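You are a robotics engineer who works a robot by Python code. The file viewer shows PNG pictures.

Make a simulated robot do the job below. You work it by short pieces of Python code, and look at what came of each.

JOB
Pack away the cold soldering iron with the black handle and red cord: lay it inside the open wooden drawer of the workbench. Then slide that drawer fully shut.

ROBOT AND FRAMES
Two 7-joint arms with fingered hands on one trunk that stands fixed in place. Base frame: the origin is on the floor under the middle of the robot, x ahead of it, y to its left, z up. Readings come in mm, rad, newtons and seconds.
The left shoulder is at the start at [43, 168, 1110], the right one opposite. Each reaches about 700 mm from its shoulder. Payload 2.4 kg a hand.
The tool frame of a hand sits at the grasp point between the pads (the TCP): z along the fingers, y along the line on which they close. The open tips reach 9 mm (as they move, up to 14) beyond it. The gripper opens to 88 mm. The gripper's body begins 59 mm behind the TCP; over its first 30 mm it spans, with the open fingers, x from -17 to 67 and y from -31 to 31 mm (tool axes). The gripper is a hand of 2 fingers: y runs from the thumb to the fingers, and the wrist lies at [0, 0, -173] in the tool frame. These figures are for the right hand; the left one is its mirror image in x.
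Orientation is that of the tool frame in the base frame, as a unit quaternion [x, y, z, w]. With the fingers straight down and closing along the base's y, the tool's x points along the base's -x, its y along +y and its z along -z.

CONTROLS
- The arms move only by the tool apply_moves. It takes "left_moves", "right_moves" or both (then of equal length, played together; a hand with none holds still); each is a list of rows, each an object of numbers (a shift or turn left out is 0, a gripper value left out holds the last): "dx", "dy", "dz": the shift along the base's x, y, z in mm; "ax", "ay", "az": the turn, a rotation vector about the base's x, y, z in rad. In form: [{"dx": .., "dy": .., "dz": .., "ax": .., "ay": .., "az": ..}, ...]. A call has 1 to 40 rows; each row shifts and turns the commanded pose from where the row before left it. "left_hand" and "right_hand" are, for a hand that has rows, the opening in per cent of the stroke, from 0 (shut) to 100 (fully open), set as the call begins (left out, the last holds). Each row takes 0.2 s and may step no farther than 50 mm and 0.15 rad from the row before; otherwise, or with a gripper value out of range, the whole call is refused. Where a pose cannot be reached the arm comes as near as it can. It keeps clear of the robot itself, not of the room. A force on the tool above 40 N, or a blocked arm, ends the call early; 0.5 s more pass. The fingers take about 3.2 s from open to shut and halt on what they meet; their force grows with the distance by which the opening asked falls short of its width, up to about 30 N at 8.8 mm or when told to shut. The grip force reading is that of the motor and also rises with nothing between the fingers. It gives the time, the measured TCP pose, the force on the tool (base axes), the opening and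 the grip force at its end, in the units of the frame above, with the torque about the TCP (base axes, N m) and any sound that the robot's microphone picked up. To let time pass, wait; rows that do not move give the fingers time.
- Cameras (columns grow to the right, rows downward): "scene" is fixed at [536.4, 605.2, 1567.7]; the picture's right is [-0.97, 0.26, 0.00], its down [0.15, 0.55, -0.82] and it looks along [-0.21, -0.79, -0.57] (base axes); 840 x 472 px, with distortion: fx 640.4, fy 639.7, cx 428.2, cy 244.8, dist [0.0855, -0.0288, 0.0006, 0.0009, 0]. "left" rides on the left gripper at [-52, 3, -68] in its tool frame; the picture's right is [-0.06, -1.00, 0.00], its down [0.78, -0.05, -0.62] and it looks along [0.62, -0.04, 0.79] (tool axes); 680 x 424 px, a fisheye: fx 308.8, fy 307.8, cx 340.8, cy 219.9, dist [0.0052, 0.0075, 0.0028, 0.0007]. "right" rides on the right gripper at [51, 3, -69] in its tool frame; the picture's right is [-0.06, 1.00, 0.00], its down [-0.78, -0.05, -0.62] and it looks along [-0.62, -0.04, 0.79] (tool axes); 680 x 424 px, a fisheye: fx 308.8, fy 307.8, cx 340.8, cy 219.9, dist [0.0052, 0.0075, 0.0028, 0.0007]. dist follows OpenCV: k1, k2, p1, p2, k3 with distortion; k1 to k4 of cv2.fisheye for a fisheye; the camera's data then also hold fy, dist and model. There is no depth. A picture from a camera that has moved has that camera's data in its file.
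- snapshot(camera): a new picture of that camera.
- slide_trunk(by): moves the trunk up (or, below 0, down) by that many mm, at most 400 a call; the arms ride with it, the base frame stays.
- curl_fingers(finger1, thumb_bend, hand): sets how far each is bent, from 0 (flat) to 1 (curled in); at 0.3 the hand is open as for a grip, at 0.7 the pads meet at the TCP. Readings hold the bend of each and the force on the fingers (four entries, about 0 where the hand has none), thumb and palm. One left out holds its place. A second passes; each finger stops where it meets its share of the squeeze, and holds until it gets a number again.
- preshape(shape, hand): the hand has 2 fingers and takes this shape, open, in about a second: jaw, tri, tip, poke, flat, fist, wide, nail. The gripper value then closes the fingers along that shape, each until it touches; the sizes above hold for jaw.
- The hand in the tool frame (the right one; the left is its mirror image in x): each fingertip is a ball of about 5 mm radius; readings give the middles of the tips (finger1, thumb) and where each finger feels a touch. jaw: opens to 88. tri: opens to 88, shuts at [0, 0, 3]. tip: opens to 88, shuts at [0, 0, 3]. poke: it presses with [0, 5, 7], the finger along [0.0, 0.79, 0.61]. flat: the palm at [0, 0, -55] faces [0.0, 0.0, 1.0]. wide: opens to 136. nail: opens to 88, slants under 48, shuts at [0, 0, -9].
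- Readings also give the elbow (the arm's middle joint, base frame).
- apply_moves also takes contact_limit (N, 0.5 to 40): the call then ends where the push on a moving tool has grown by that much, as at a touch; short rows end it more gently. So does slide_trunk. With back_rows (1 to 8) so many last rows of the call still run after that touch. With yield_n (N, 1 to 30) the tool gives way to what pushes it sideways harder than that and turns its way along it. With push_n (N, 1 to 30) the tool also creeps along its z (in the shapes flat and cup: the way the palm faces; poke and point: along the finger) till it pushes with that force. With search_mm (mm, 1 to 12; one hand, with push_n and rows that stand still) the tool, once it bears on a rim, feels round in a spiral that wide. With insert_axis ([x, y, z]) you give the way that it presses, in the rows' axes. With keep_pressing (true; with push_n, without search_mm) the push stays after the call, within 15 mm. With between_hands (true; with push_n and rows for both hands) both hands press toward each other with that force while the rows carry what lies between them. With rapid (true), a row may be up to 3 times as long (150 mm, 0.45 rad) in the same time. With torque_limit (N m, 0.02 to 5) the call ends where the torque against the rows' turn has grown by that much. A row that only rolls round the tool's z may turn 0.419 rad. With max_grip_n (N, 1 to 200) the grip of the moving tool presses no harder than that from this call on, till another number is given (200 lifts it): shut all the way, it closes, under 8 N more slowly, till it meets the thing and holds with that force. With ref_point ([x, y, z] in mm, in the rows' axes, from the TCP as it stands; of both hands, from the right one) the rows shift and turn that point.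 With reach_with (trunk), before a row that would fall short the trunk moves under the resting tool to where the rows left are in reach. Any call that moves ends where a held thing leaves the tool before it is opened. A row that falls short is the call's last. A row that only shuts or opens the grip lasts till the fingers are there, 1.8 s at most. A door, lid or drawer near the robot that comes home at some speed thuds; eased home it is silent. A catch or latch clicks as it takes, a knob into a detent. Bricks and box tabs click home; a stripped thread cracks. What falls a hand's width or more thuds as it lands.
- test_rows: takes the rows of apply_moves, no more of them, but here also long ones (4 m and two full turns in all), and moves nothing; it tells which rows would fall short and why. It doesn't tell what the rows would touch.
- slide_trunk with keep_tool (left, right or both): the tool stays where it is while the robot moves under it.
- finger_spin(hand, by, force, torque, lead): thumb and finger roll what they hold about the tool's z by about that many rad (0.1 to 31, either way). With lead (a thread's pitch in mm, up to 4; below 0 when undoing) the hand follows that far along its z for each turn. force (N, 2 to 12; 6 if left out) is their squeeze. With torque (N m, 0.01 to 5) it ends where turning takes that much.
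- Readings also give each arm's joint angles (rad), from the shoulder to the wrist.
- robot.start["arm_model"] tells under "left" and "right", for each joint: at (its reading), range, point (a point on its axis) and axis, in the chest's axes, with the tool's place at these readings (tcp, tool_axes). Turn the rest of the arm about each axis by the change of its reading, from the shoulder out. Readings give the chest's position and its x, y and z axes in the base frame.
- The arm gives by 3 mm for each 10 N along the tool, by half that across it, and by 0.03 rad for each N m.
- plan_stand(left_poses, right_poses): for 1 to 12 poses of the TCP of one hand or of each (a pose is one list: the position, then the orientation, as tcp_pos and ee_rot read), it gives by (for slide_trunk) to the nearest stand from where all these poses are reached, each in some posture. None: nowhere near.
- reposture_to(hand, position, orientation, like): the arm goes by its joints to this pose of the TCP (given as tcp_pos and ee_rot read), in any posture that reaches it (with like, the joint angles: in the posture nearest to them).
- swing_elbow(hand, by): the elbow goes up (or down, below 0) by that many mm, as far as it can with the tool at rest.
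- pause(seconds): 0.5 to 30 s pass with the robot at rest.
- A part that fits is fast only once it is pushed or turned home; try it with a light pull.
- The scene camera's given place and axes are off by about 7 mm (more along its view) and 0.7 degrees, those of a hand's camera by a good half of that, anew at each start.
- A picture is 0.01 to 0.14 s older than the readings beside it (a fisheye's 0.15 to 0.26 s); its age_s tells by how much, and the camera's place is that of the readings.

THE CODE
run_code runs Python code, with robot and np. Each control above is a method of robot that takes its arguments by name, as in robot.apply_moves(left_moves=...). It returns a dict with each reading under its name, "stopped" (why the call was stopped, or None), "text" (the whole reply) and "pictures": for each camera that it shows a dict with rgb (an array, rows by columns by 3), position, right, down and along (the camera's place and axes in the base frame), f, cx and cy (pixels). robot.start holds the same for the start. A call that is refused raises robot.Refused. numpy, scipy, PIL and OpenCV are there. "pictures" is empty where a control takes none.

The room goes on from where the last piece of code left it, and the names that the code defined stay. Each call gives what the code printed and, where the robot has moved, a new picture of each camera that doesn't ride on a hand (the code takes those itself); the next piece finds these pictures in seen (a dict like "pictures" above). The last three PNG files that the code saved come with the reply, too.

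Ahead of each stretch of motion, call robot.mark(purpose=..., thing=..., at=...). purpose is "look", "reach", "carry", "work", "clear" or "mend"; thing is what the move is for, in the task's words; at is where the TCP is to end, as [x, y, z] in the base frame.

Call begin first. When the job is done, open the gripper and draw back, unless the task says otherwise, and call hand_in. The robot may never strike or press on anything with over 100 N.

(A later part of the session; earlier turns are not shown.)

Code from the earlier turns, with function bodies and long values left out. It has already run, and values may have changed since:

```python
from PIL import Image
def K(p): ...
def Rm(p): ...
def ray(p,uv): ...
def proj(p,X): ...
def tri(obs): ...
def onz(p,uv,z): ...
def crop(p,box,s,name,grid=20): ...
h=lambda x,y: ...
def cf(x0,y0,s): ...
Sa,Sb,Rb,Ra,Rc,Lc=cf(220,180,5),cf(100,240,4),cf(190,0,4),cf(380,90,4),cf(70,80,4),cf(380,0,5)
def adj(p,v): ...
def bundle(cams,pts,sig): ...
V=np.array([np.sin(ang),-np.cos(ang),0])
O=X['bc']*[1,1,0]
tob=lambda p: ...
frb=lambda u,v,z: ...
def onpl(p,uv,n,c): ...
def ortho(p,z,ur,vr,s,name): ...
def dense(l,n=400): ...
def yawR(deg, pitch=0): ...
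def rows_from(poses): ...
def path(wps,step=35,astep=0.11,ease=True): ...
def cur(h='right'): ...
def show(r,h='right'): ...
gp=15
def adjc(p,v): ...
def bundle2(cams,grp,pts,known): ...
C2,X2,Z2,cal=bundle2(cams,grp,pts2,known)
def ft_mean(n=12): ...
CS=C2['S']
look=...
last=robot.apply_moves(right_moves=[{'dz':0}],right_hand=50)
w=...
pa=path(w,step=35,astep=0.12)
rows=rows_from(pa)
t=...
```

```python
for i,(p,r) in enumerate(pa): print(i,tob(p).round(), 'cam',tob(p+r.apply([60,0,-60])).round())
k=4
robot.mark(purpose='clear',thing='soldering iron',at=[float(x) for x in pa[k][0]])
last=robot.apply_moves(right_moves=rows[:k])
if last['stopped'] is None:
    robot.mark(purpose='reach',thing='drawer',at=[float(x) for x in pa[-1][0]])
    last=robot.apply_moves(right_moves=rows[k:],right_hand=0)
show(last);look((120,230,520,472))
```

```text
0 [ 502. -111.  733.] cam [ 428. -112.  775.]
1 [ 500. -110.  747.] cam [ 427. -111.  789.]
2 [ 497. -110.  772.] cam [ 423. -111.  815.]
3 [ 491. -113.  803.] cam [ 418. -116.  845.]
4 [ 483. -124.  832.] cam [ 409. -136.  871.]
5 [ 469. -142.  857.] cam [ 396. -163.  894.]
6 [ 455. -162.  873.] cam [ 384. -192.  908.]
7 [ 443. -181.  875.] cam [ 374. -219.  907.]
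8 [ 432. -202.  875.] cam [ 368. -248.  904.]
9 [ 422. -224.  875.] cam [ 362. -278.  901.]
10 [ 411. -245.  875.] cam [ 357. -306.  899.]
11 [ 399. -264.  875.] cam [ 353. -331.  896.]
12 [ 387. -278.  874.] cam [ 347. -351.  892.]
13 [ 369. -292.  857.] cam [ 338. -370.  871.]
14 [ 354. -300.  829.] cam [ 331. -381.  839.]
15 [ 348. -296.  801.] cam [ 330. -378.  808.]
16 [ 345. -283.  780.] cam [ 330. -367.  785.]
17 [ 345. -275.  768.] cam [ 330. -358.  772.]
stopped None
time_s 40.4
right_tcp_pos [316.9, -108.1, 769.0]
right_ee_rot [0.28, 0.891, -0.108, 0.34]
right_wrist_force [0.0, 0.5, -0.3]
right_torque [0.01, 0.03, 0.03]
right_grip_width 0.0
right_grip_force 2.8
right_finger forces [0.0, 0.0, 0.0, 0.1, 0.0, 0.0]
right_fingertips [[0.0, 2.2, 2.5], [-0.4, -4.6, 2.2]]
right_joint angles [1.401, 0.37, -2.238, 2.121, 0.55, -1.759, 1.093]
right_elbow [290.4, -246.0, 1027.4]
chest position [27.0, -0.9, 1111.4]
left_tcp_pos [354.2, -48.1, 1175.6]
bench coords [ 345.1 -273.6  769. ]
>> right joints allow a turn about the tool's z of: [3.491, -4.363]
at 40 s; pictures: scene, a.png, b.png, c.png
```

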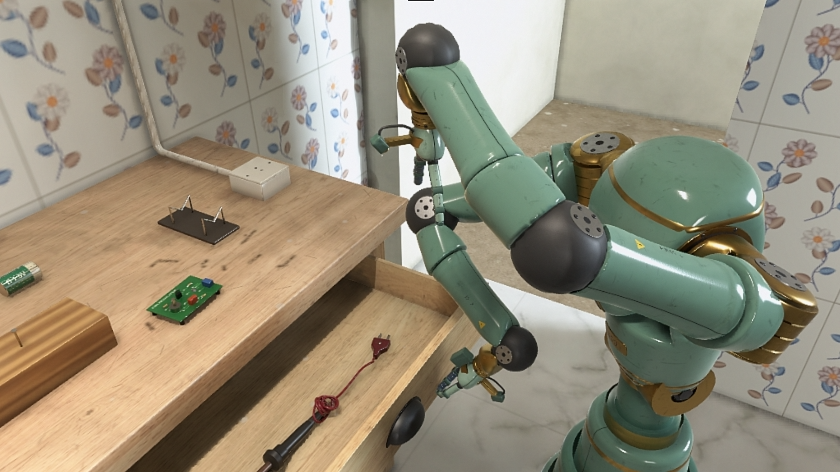

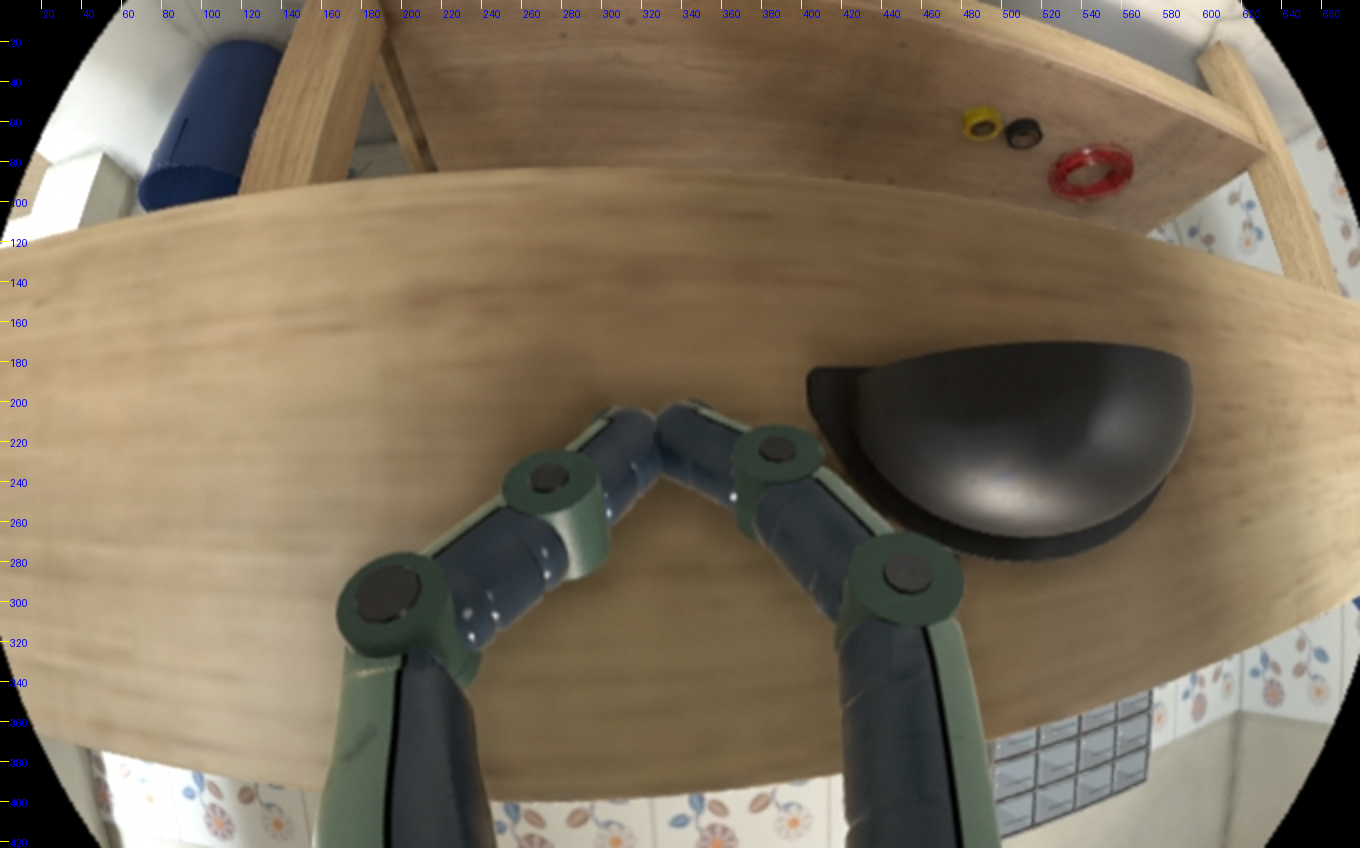

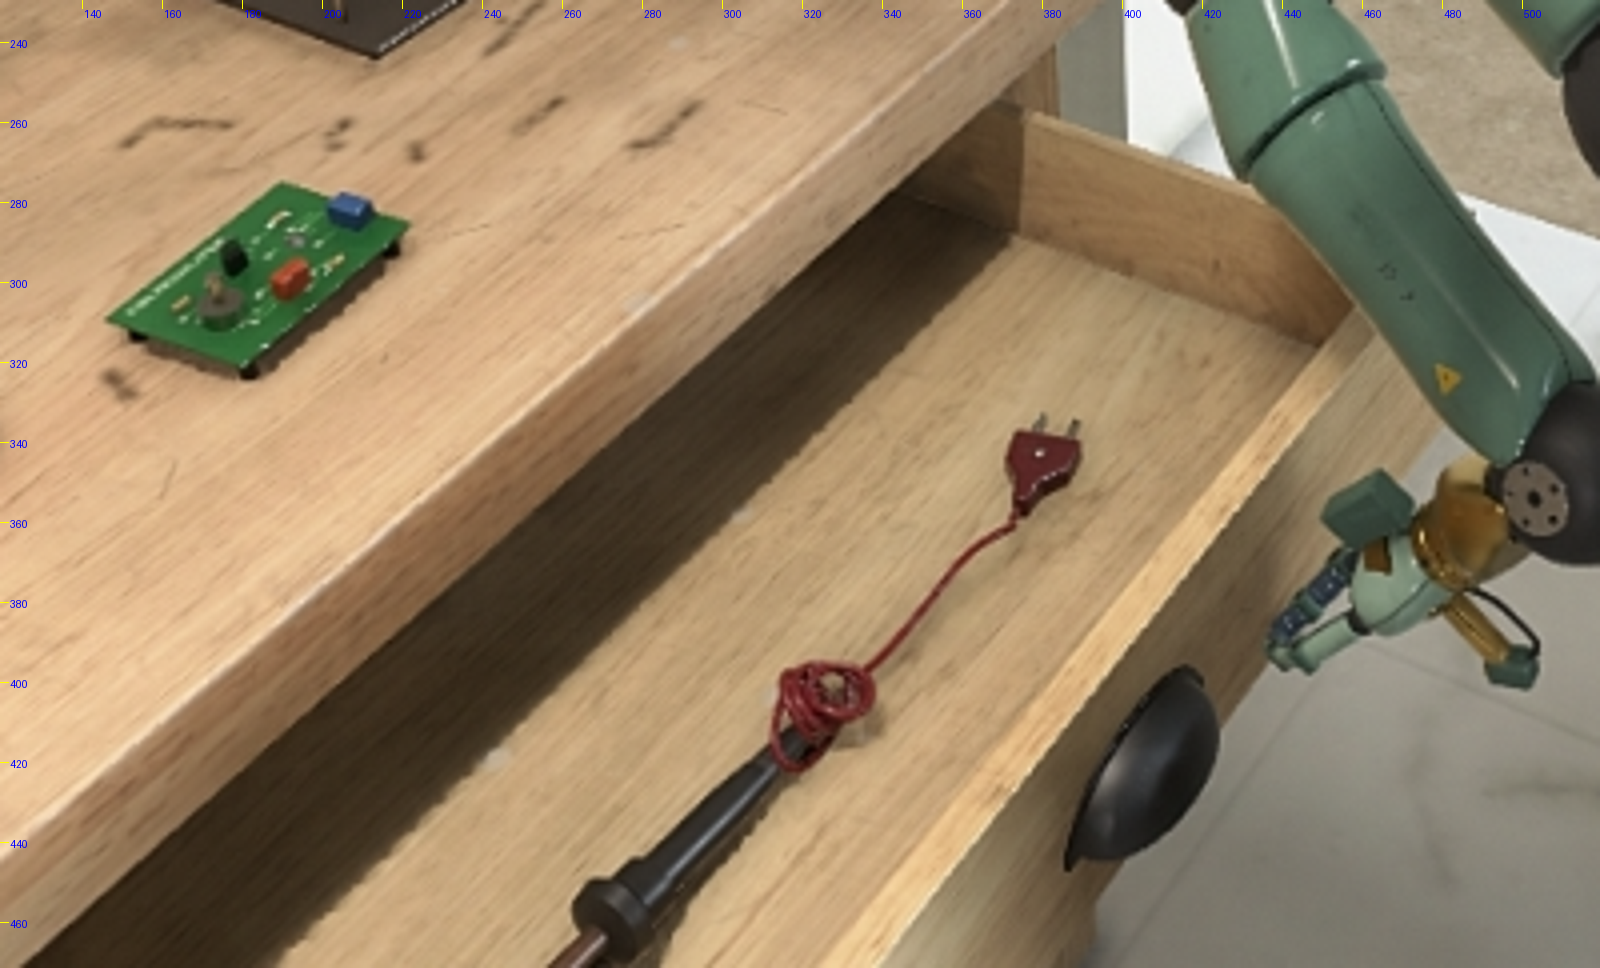

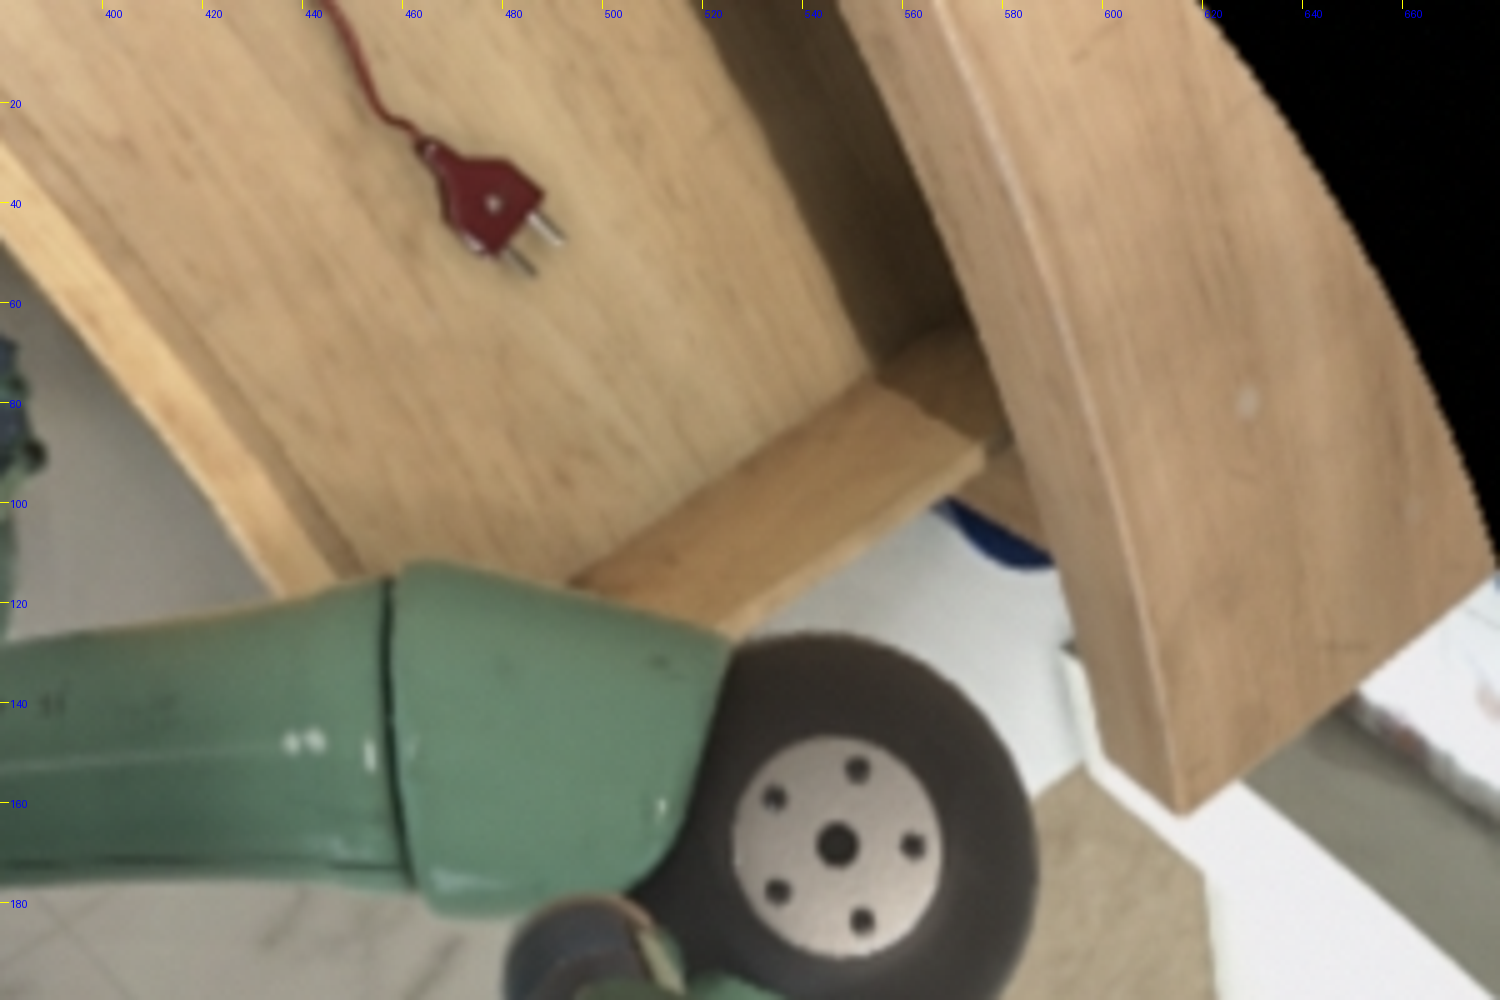

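```python
p0,r0=cur();b=tob(p0)
steps=[7,6,5,6,8,11,14,16,17,17,17,17,17,17,16,14,12,9,7,5]
vs=b[1]+np.r_[0,np.cumsum(steps)];print(vs[-1])
pa=[(p0,r0)]+[(frb(345,v,np.interp(v,[b[1],b[1]+14],[b[2],762])),yawR(np.interp(v,[-250,-80],[-35,-40]),np.interp(v,[-255,-60],[42,68]))) for v in vs[1:]]
rows=rows_from(pa)
t=robot.test_rows(right_moves=rows+rows_from([pa[-1],(frb(345,60,762),pa[-1][1])]));print(t['text'])
if t['text'].startswith('every'):
    robot.mark(purpose='work',thing='drawer',at=[float(x) for x in frb(345,15,762)])
    last=robot.apply_moves(right_moves=rows);show(last);look((120,200,520,472))
```

```text
-35.60175745827945
every row is in reach
right fingertips at the last pose, as now bent (base frame): [[555.0, -343.0, 761.0], [550.0, -348.0, 761.0]]
stopped None
time_s 44.8
right_tcp_pos [482.6, -273.5, 762.4]
right_ee_rot [0.282, 0.78, -0.189, 0.525]
right_wrist_force [-1.9, 3.9, 0.0]
right_torque [0.01, 0.0, 0.03]
right_grip_width 2.9
right_grip_force 3.3
right_finger forces [6.1, 0.1, 0.0, 0.0, 0.1, 0.0]
right_fingertips [[0.0, 2.2, 2.5], [0.6, -4.8, -0.8]]
right_joint angles [1.3, 0.625, -2.161, 1.48, 0.087, -1.435, 0.813]
right_elbow [257.4, -306.7, 1010.6]
chest position [26.7, -0.8, 1111.5]
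left_tcp_pos [354.1, -47.9, 1175.6]
bench coords [344.9 -39.5 762.4]
>> right joints allow a turn about the tool's z of: [3.665, -4.014]
at 45 s; pictures: scene, a.png, b.png, c.png
```

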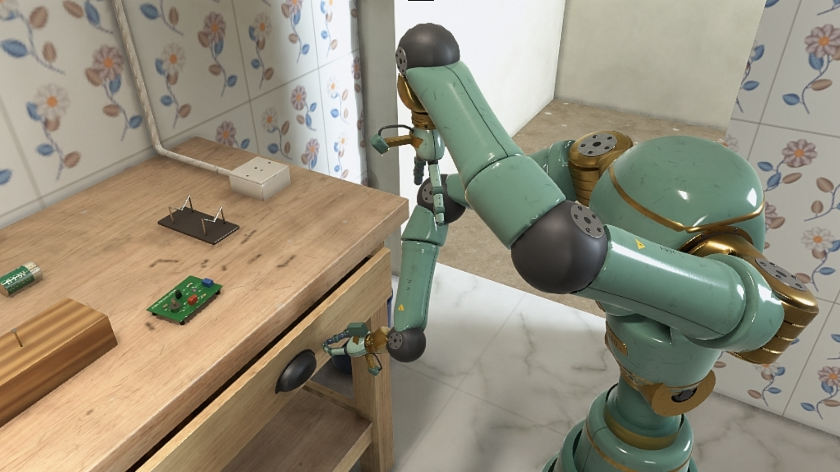

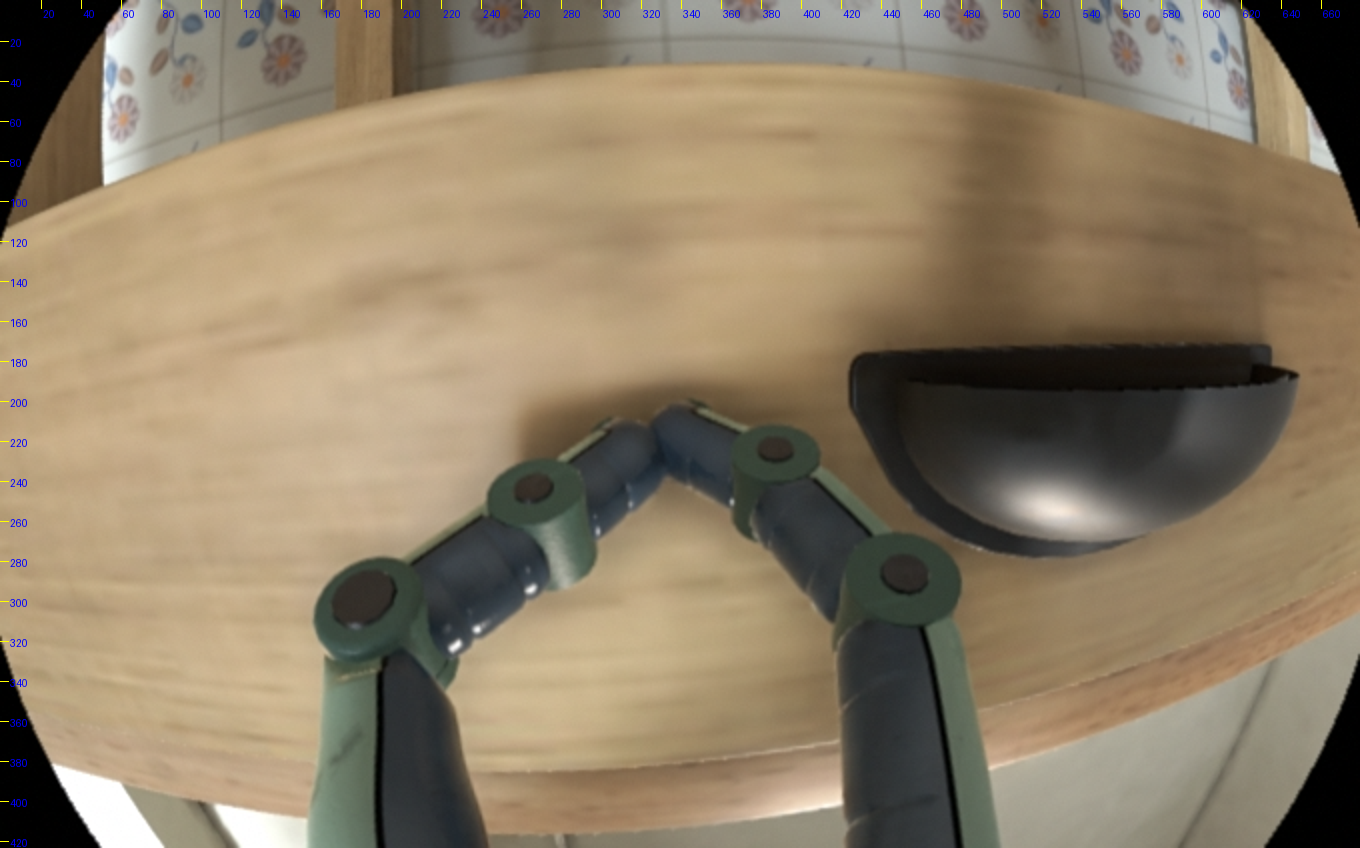

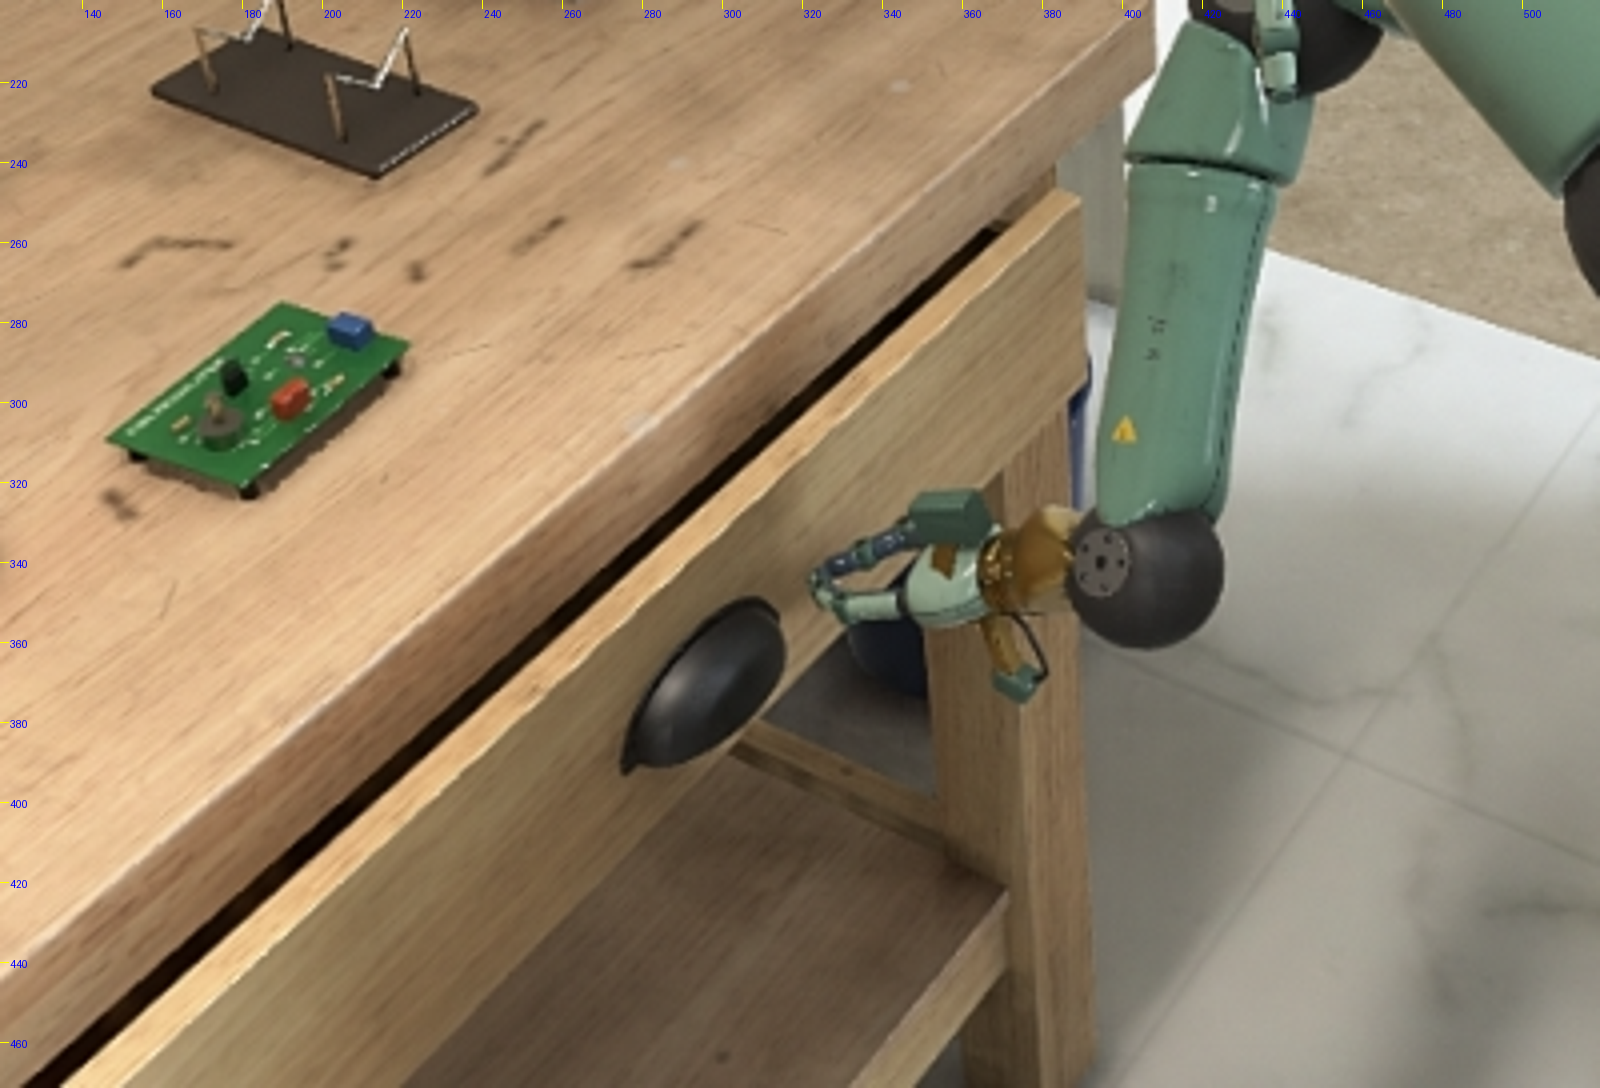

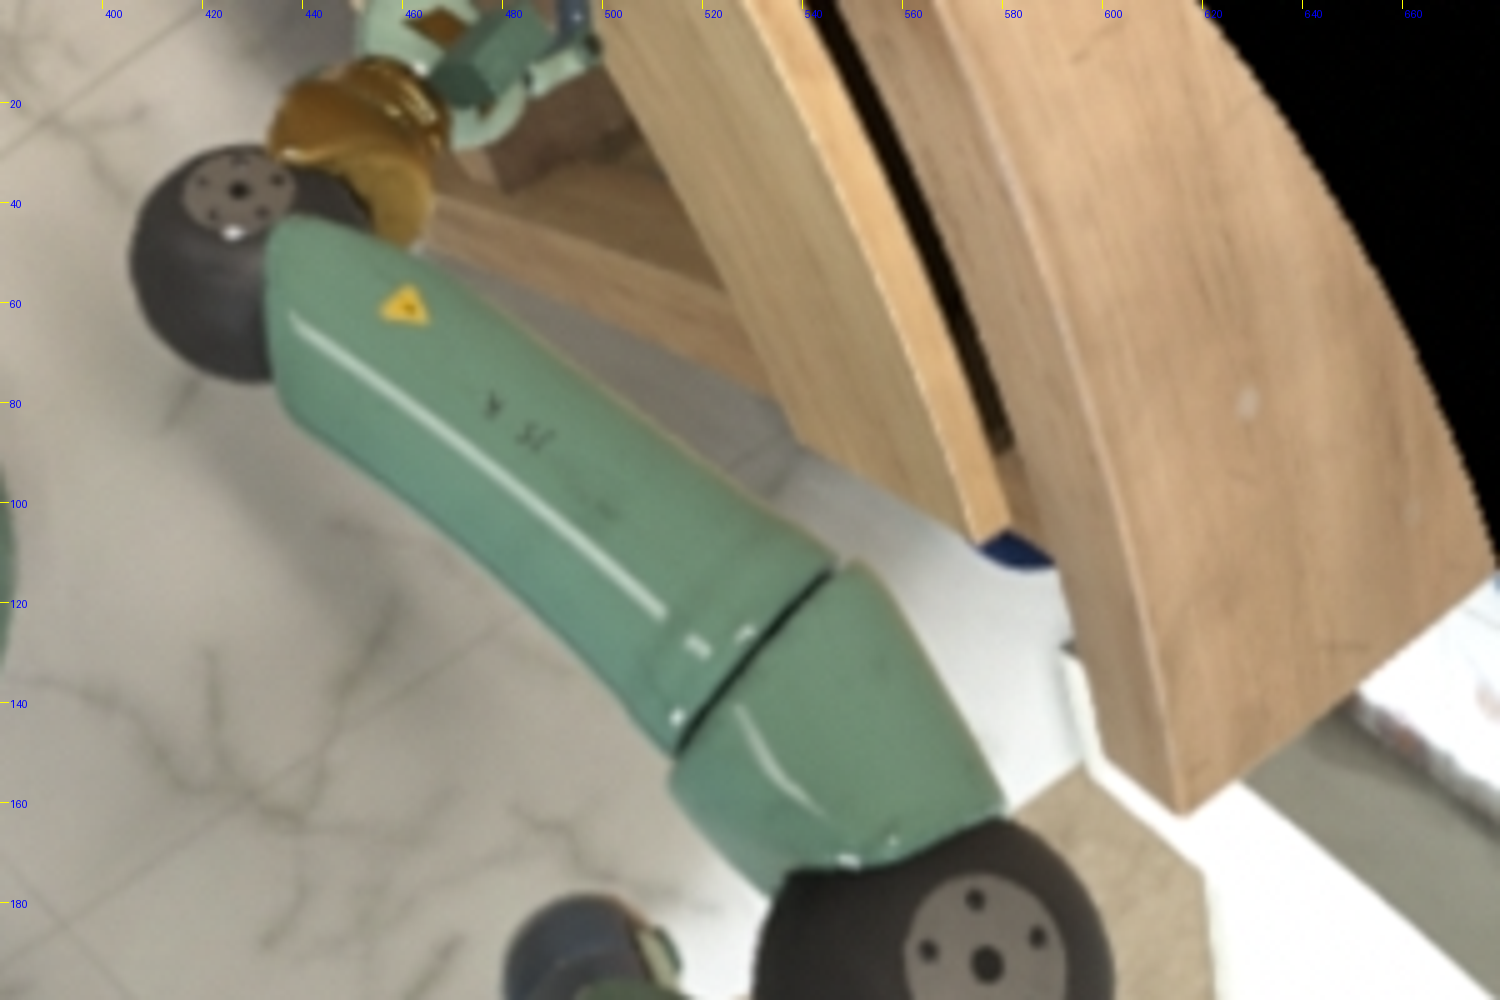

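```python
rows=[dict(dx=float(V[0]*5),dy=float(V[1]*5)) for i in range(14)]
last=robot.apply_moves(right_moves=rows,contact_limit=10);show(last);look((120,200,520,472))
```

```text
stopped None
time_s 48.1
right_tcp_pos [533.8, -325.6, 762.0]
right_ee_rot [0.284, 0.779, -0.19, 0.525]
right_wrist_force [-0.9, -0.3, 0.2]
right_torque [-0.03, 0.0, -0.01]
right_grip_width 2.2
right_grip_force 0.2
right_finger forces [0.0, 0.0, 0.0, 0.0, 0.1, 0.1]
right_fingertips [[0.1, 2.3, 3.8], [0.5, -6.5, 0.0]]
right_joint angles [1.307, 0.602, -2.162, 1.171, 0.115, -1.148, 0.777]
right_elbow [260.6, -304.0, 1016.7]
chest position [27.8, -1.1, 1112.4]
left_tcp_pos [354.8, -49.6, 1175.2]
bench coords [344.1  33.6 762. ]
>> right joints allow a turn about the tool's z of: [5.061, -4.014]
>> heard: click
at 48 s; pictures: scene, a.png, b.png, c.png
```

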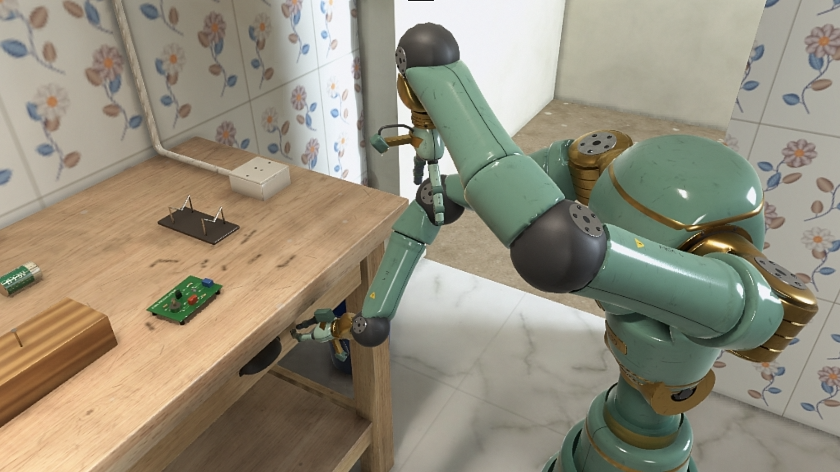

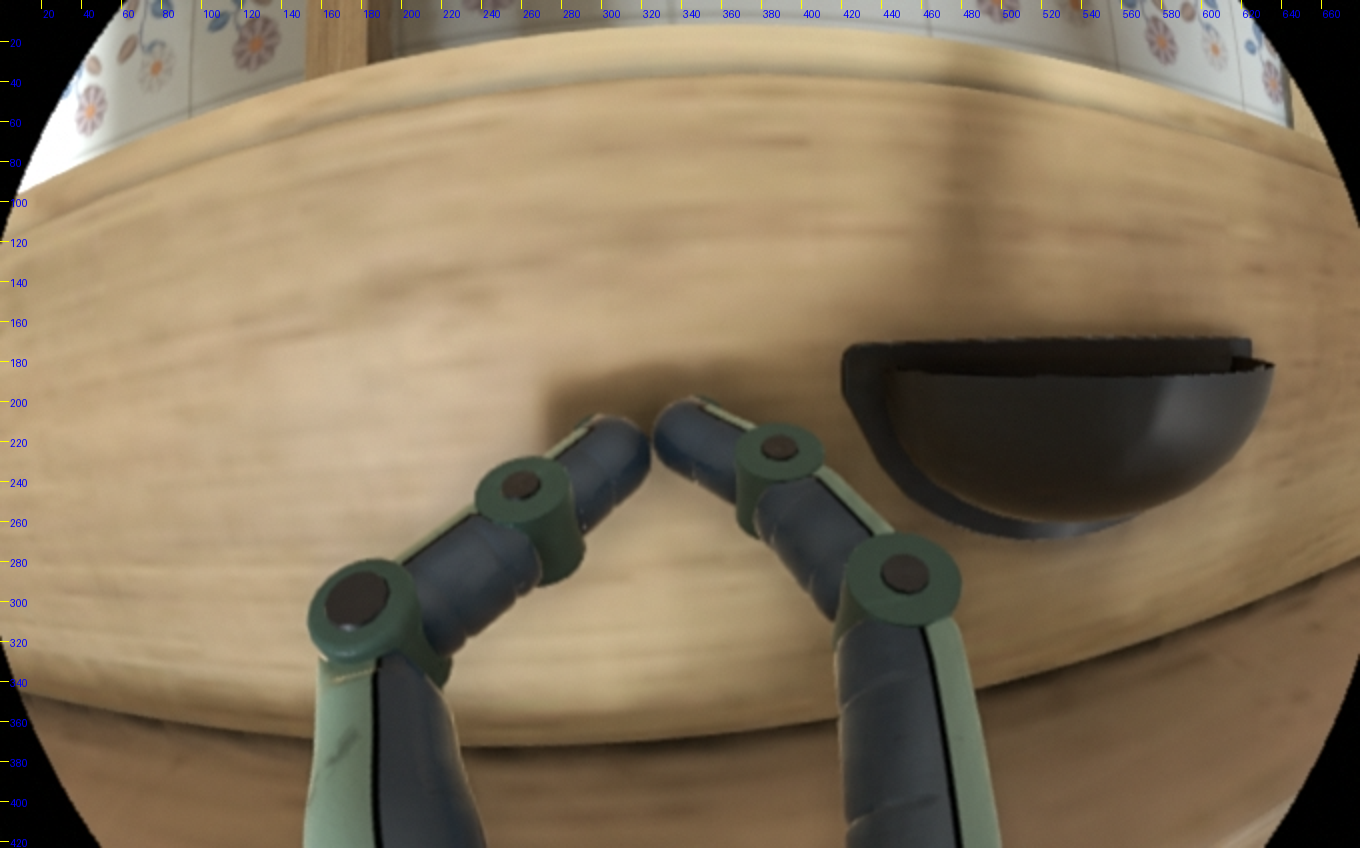

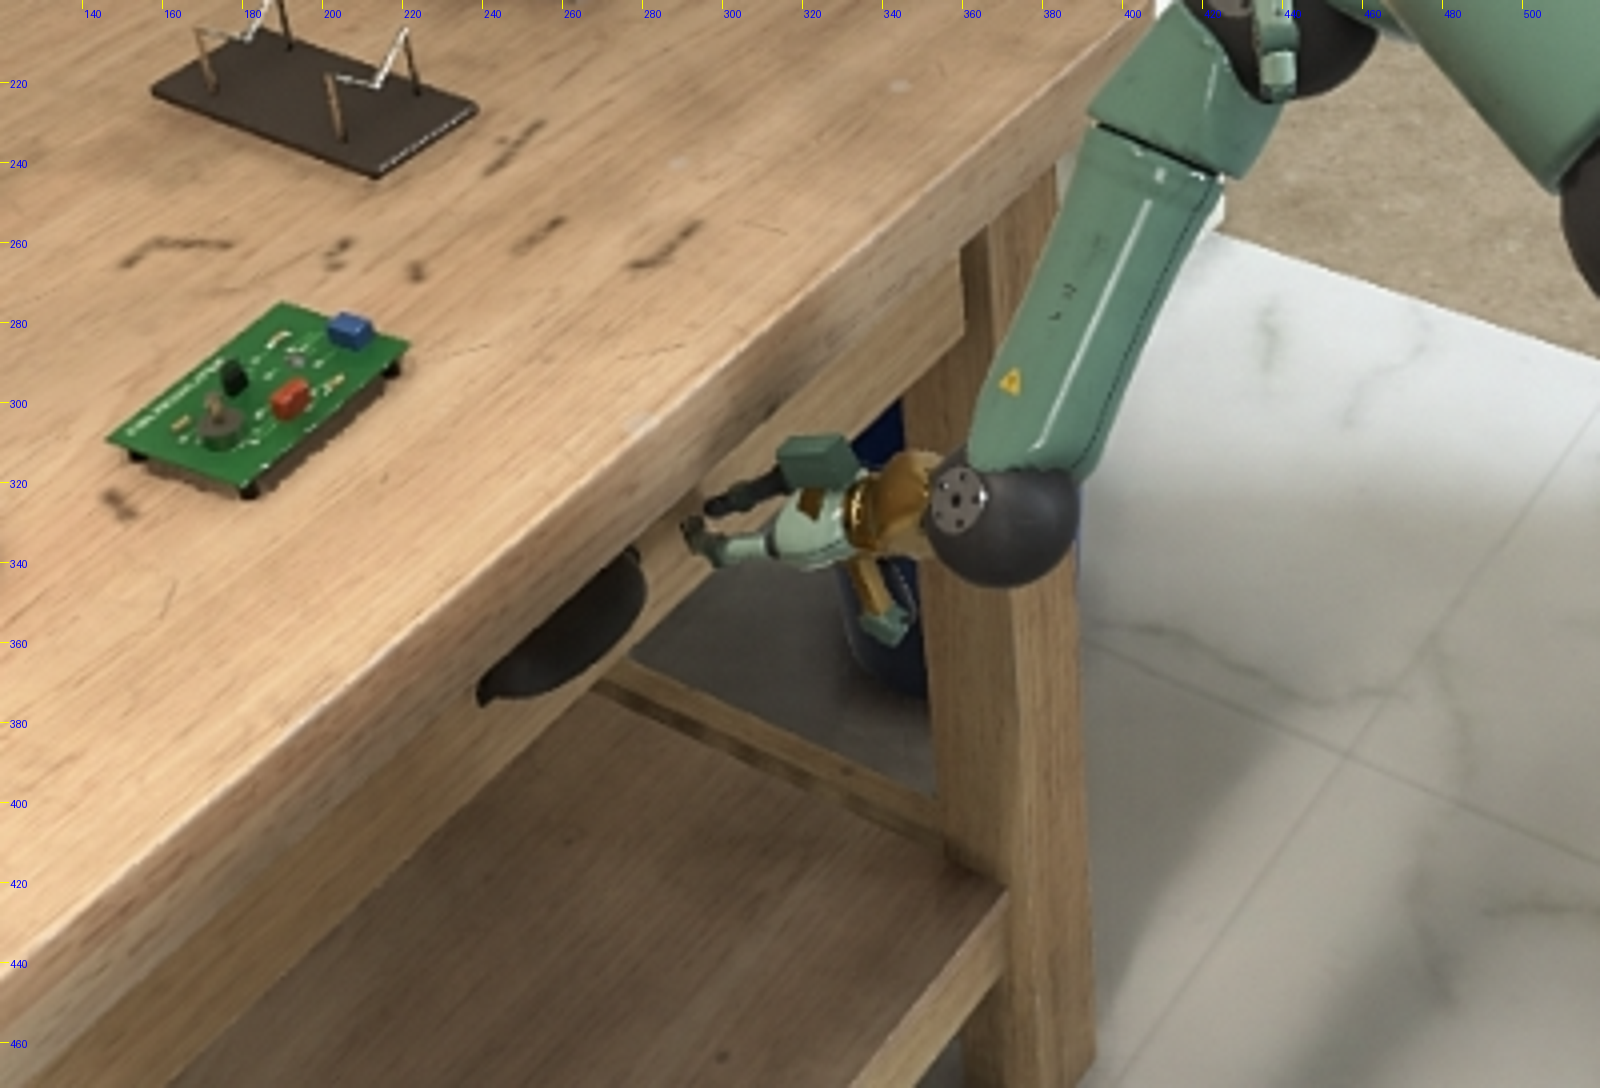

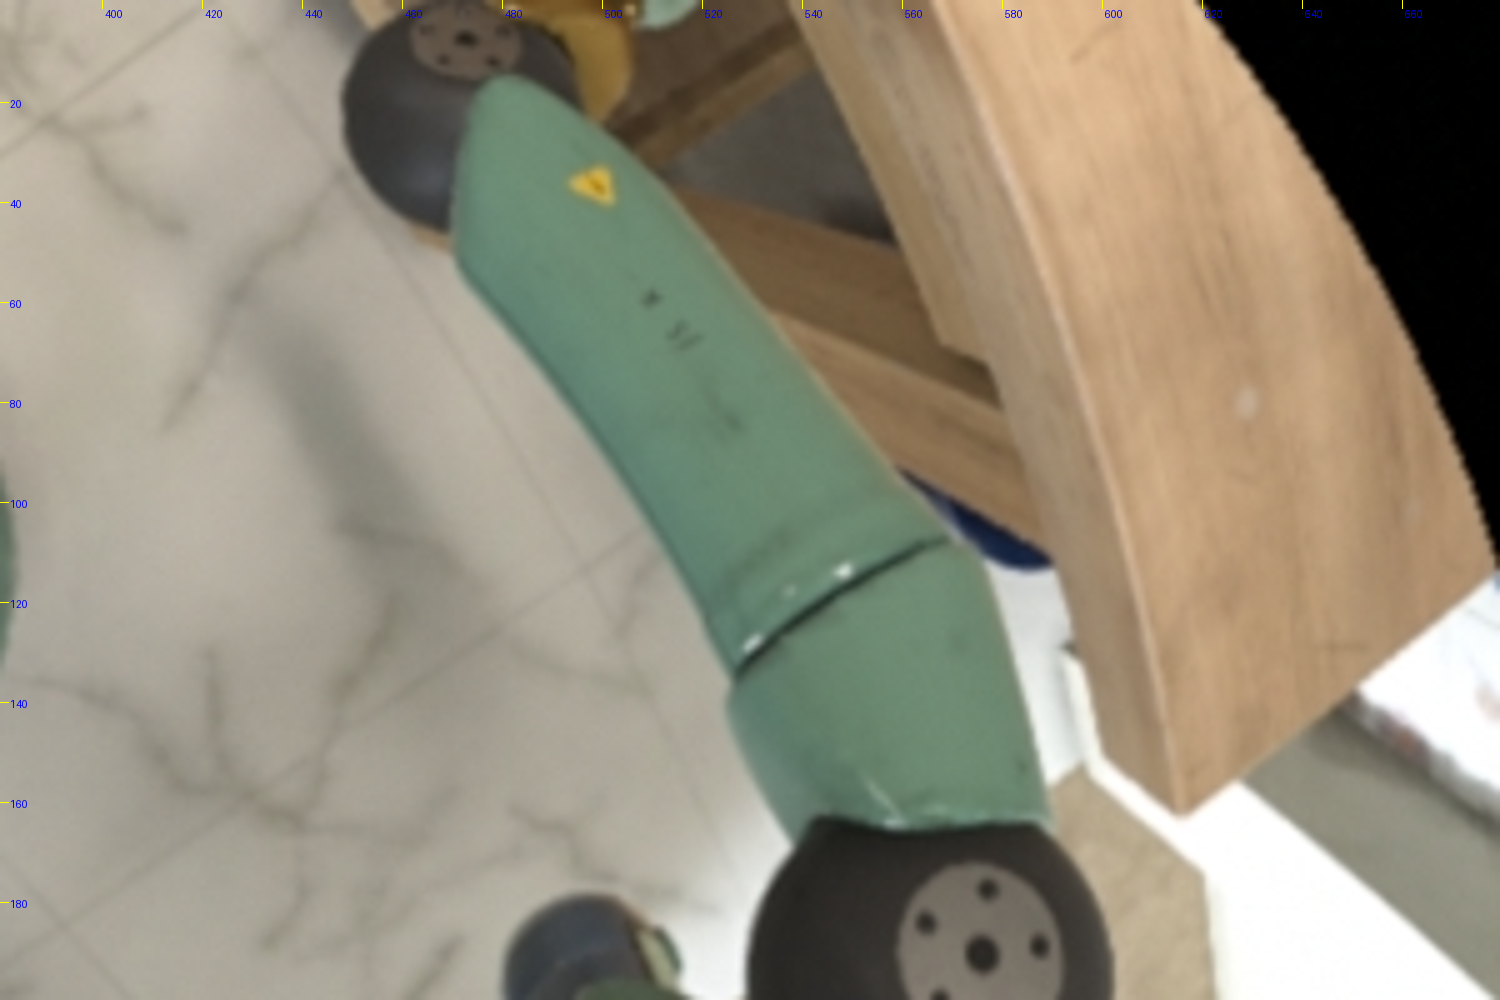

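```python
Sf=cf(120,200,4);CL=adjc(Ln,cal[1]);CR=adjc(Rn,cal[2])
x,e=tri([(CS,Sf(963,333)),(CL,Lc(942,342))]);print('frame corner',tob(x),e)
x,e=tri([(CS,Sf(482,707)),(CR,h(1250,338))]);print('pull corner now',tob(x),e)
x,e=tri([(CS,Sf(640,562)),(CR,h(846,346))]);print('pull corner2 now',tob(x),e)
x0=onpl(CS,Sb(1147,830),V,-250.1);print('pull corner start',tob(x0))
print('now by height',tob(onz(CS,Sf(482,707),x0[2])),'before',tob(onz(CS,Sf(626,775),x0[2])))
tp,tr=cur();ny=tr.apply([0,1,0])
for uv in [(790,438),(778,460),(845,436)]:
    for yy in [-10,10]:
        q=onpl(CS,Sf(*uv),ny,(tp-O)@ny+yy);print(uv,yy,tob(q).round(),tr.inv().apply(q-tp).round())
crop(Sn,(300,230,400,320),10,'a.png',10)
```

```text
frame corner [120.36949531  43.4974834  716.7       ] [0.2, 0.2]
pull corner now [474.41053367  48.00449543 749.9       ] [1.4, 1.4]
pull corner2 now [371.45347487  49.239017   750.        ] [1.1, 1.1]
pull corner start [ 474.54837108 -250.1         749.53000822]
now by height [472.85433128  49.96982056 749.53000822] before [472.94587724 -29.83618132 749.53000822]
(790, 438) -10 [330. -14. 821.] [-37. -10. -67.]
(790, 438) 10 [348. -30. 842.] [-50.  10. -89.]
(778, 460) -10 [331.  -6. 806.] [-25. -10. -54.]
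(778, 460) 10 [349. -22. 827.] [-39.  10. -76.]
(845, 436) -10 [327. -43. 833.] [-36. -10. -99.]
(845, 436) 10 [346. -59. 853.] [ -50.   10. -120.]
at 48 s; pictures: a.png
```

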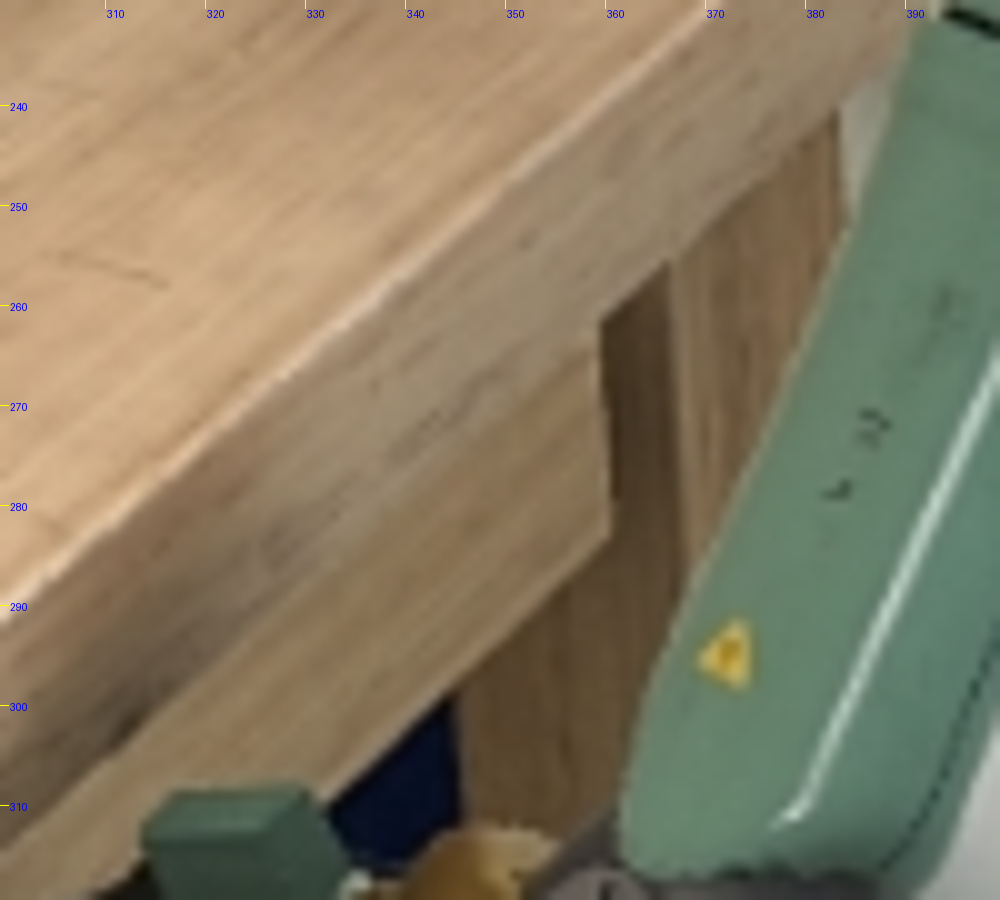

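```python
Sprev=Sn
robot.mark(purpose='work',thing='drawer',at=[float(x) for x in frb(345,43,762)])
rows=[dict(dx=float(V[0]*s),dy=float(V[1]*s)) for s in [4,4,2,2,2,2]]
last=robot.apply_moves(right_moves=rows,contact_limit=9);show(last);look((120,200,520,472))
Image.fromarray(np.hstack([p['rgb'][320:400,220:330] for p in [Sprev,Sn]])).resize((220*7,80*7),Image.BICUBIC).save('c.png')
```

```text
stopped stopped in row 6 (right hand): the force on the tool changed by as much as was asked; the commanded pose now lies on the row's line, as far along as the tool got
time_s 50.2
right_tcp_pos [540.4, -333.1, 759.7]
right_ee_rot [0.283, 0.779, -0.189, 0.526]
right_wrist_force [-1.8, 2.3, 1.0]
right_torque [0.03, -0.02, 0.02]
right_grip_width 7.4
right_grip_force 29.0
right_finger forces [0.0, 0.0, 0.0, 0.1, 0.1, 0.0]
right_fingertips [[-0.4, -1.6, 1.0], [-0.4, -4.8, -3.1]]
right_joint angles [1.293, 0.588, -2.152, 1.105, 0.117, -1.1, 0.768]
right_elbow [258.0, -297.8, 1012.6]
chest position [27.5, -0.9, 1112.5]
left_tcp_pos [354.8, -49.6, 1175.1]
bench coords [343.5  43.5 759.7]
>> right joints allow a turn about the tool's z of: [6.283, -4.014]
>> stopped in row 6 (right hand): the force on the tool changed by as much as was asked; the commanded pose now lies on the row's line, as far along as the tool got
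at 51 s; pictures: scene, a.png, b.png, c.png
```

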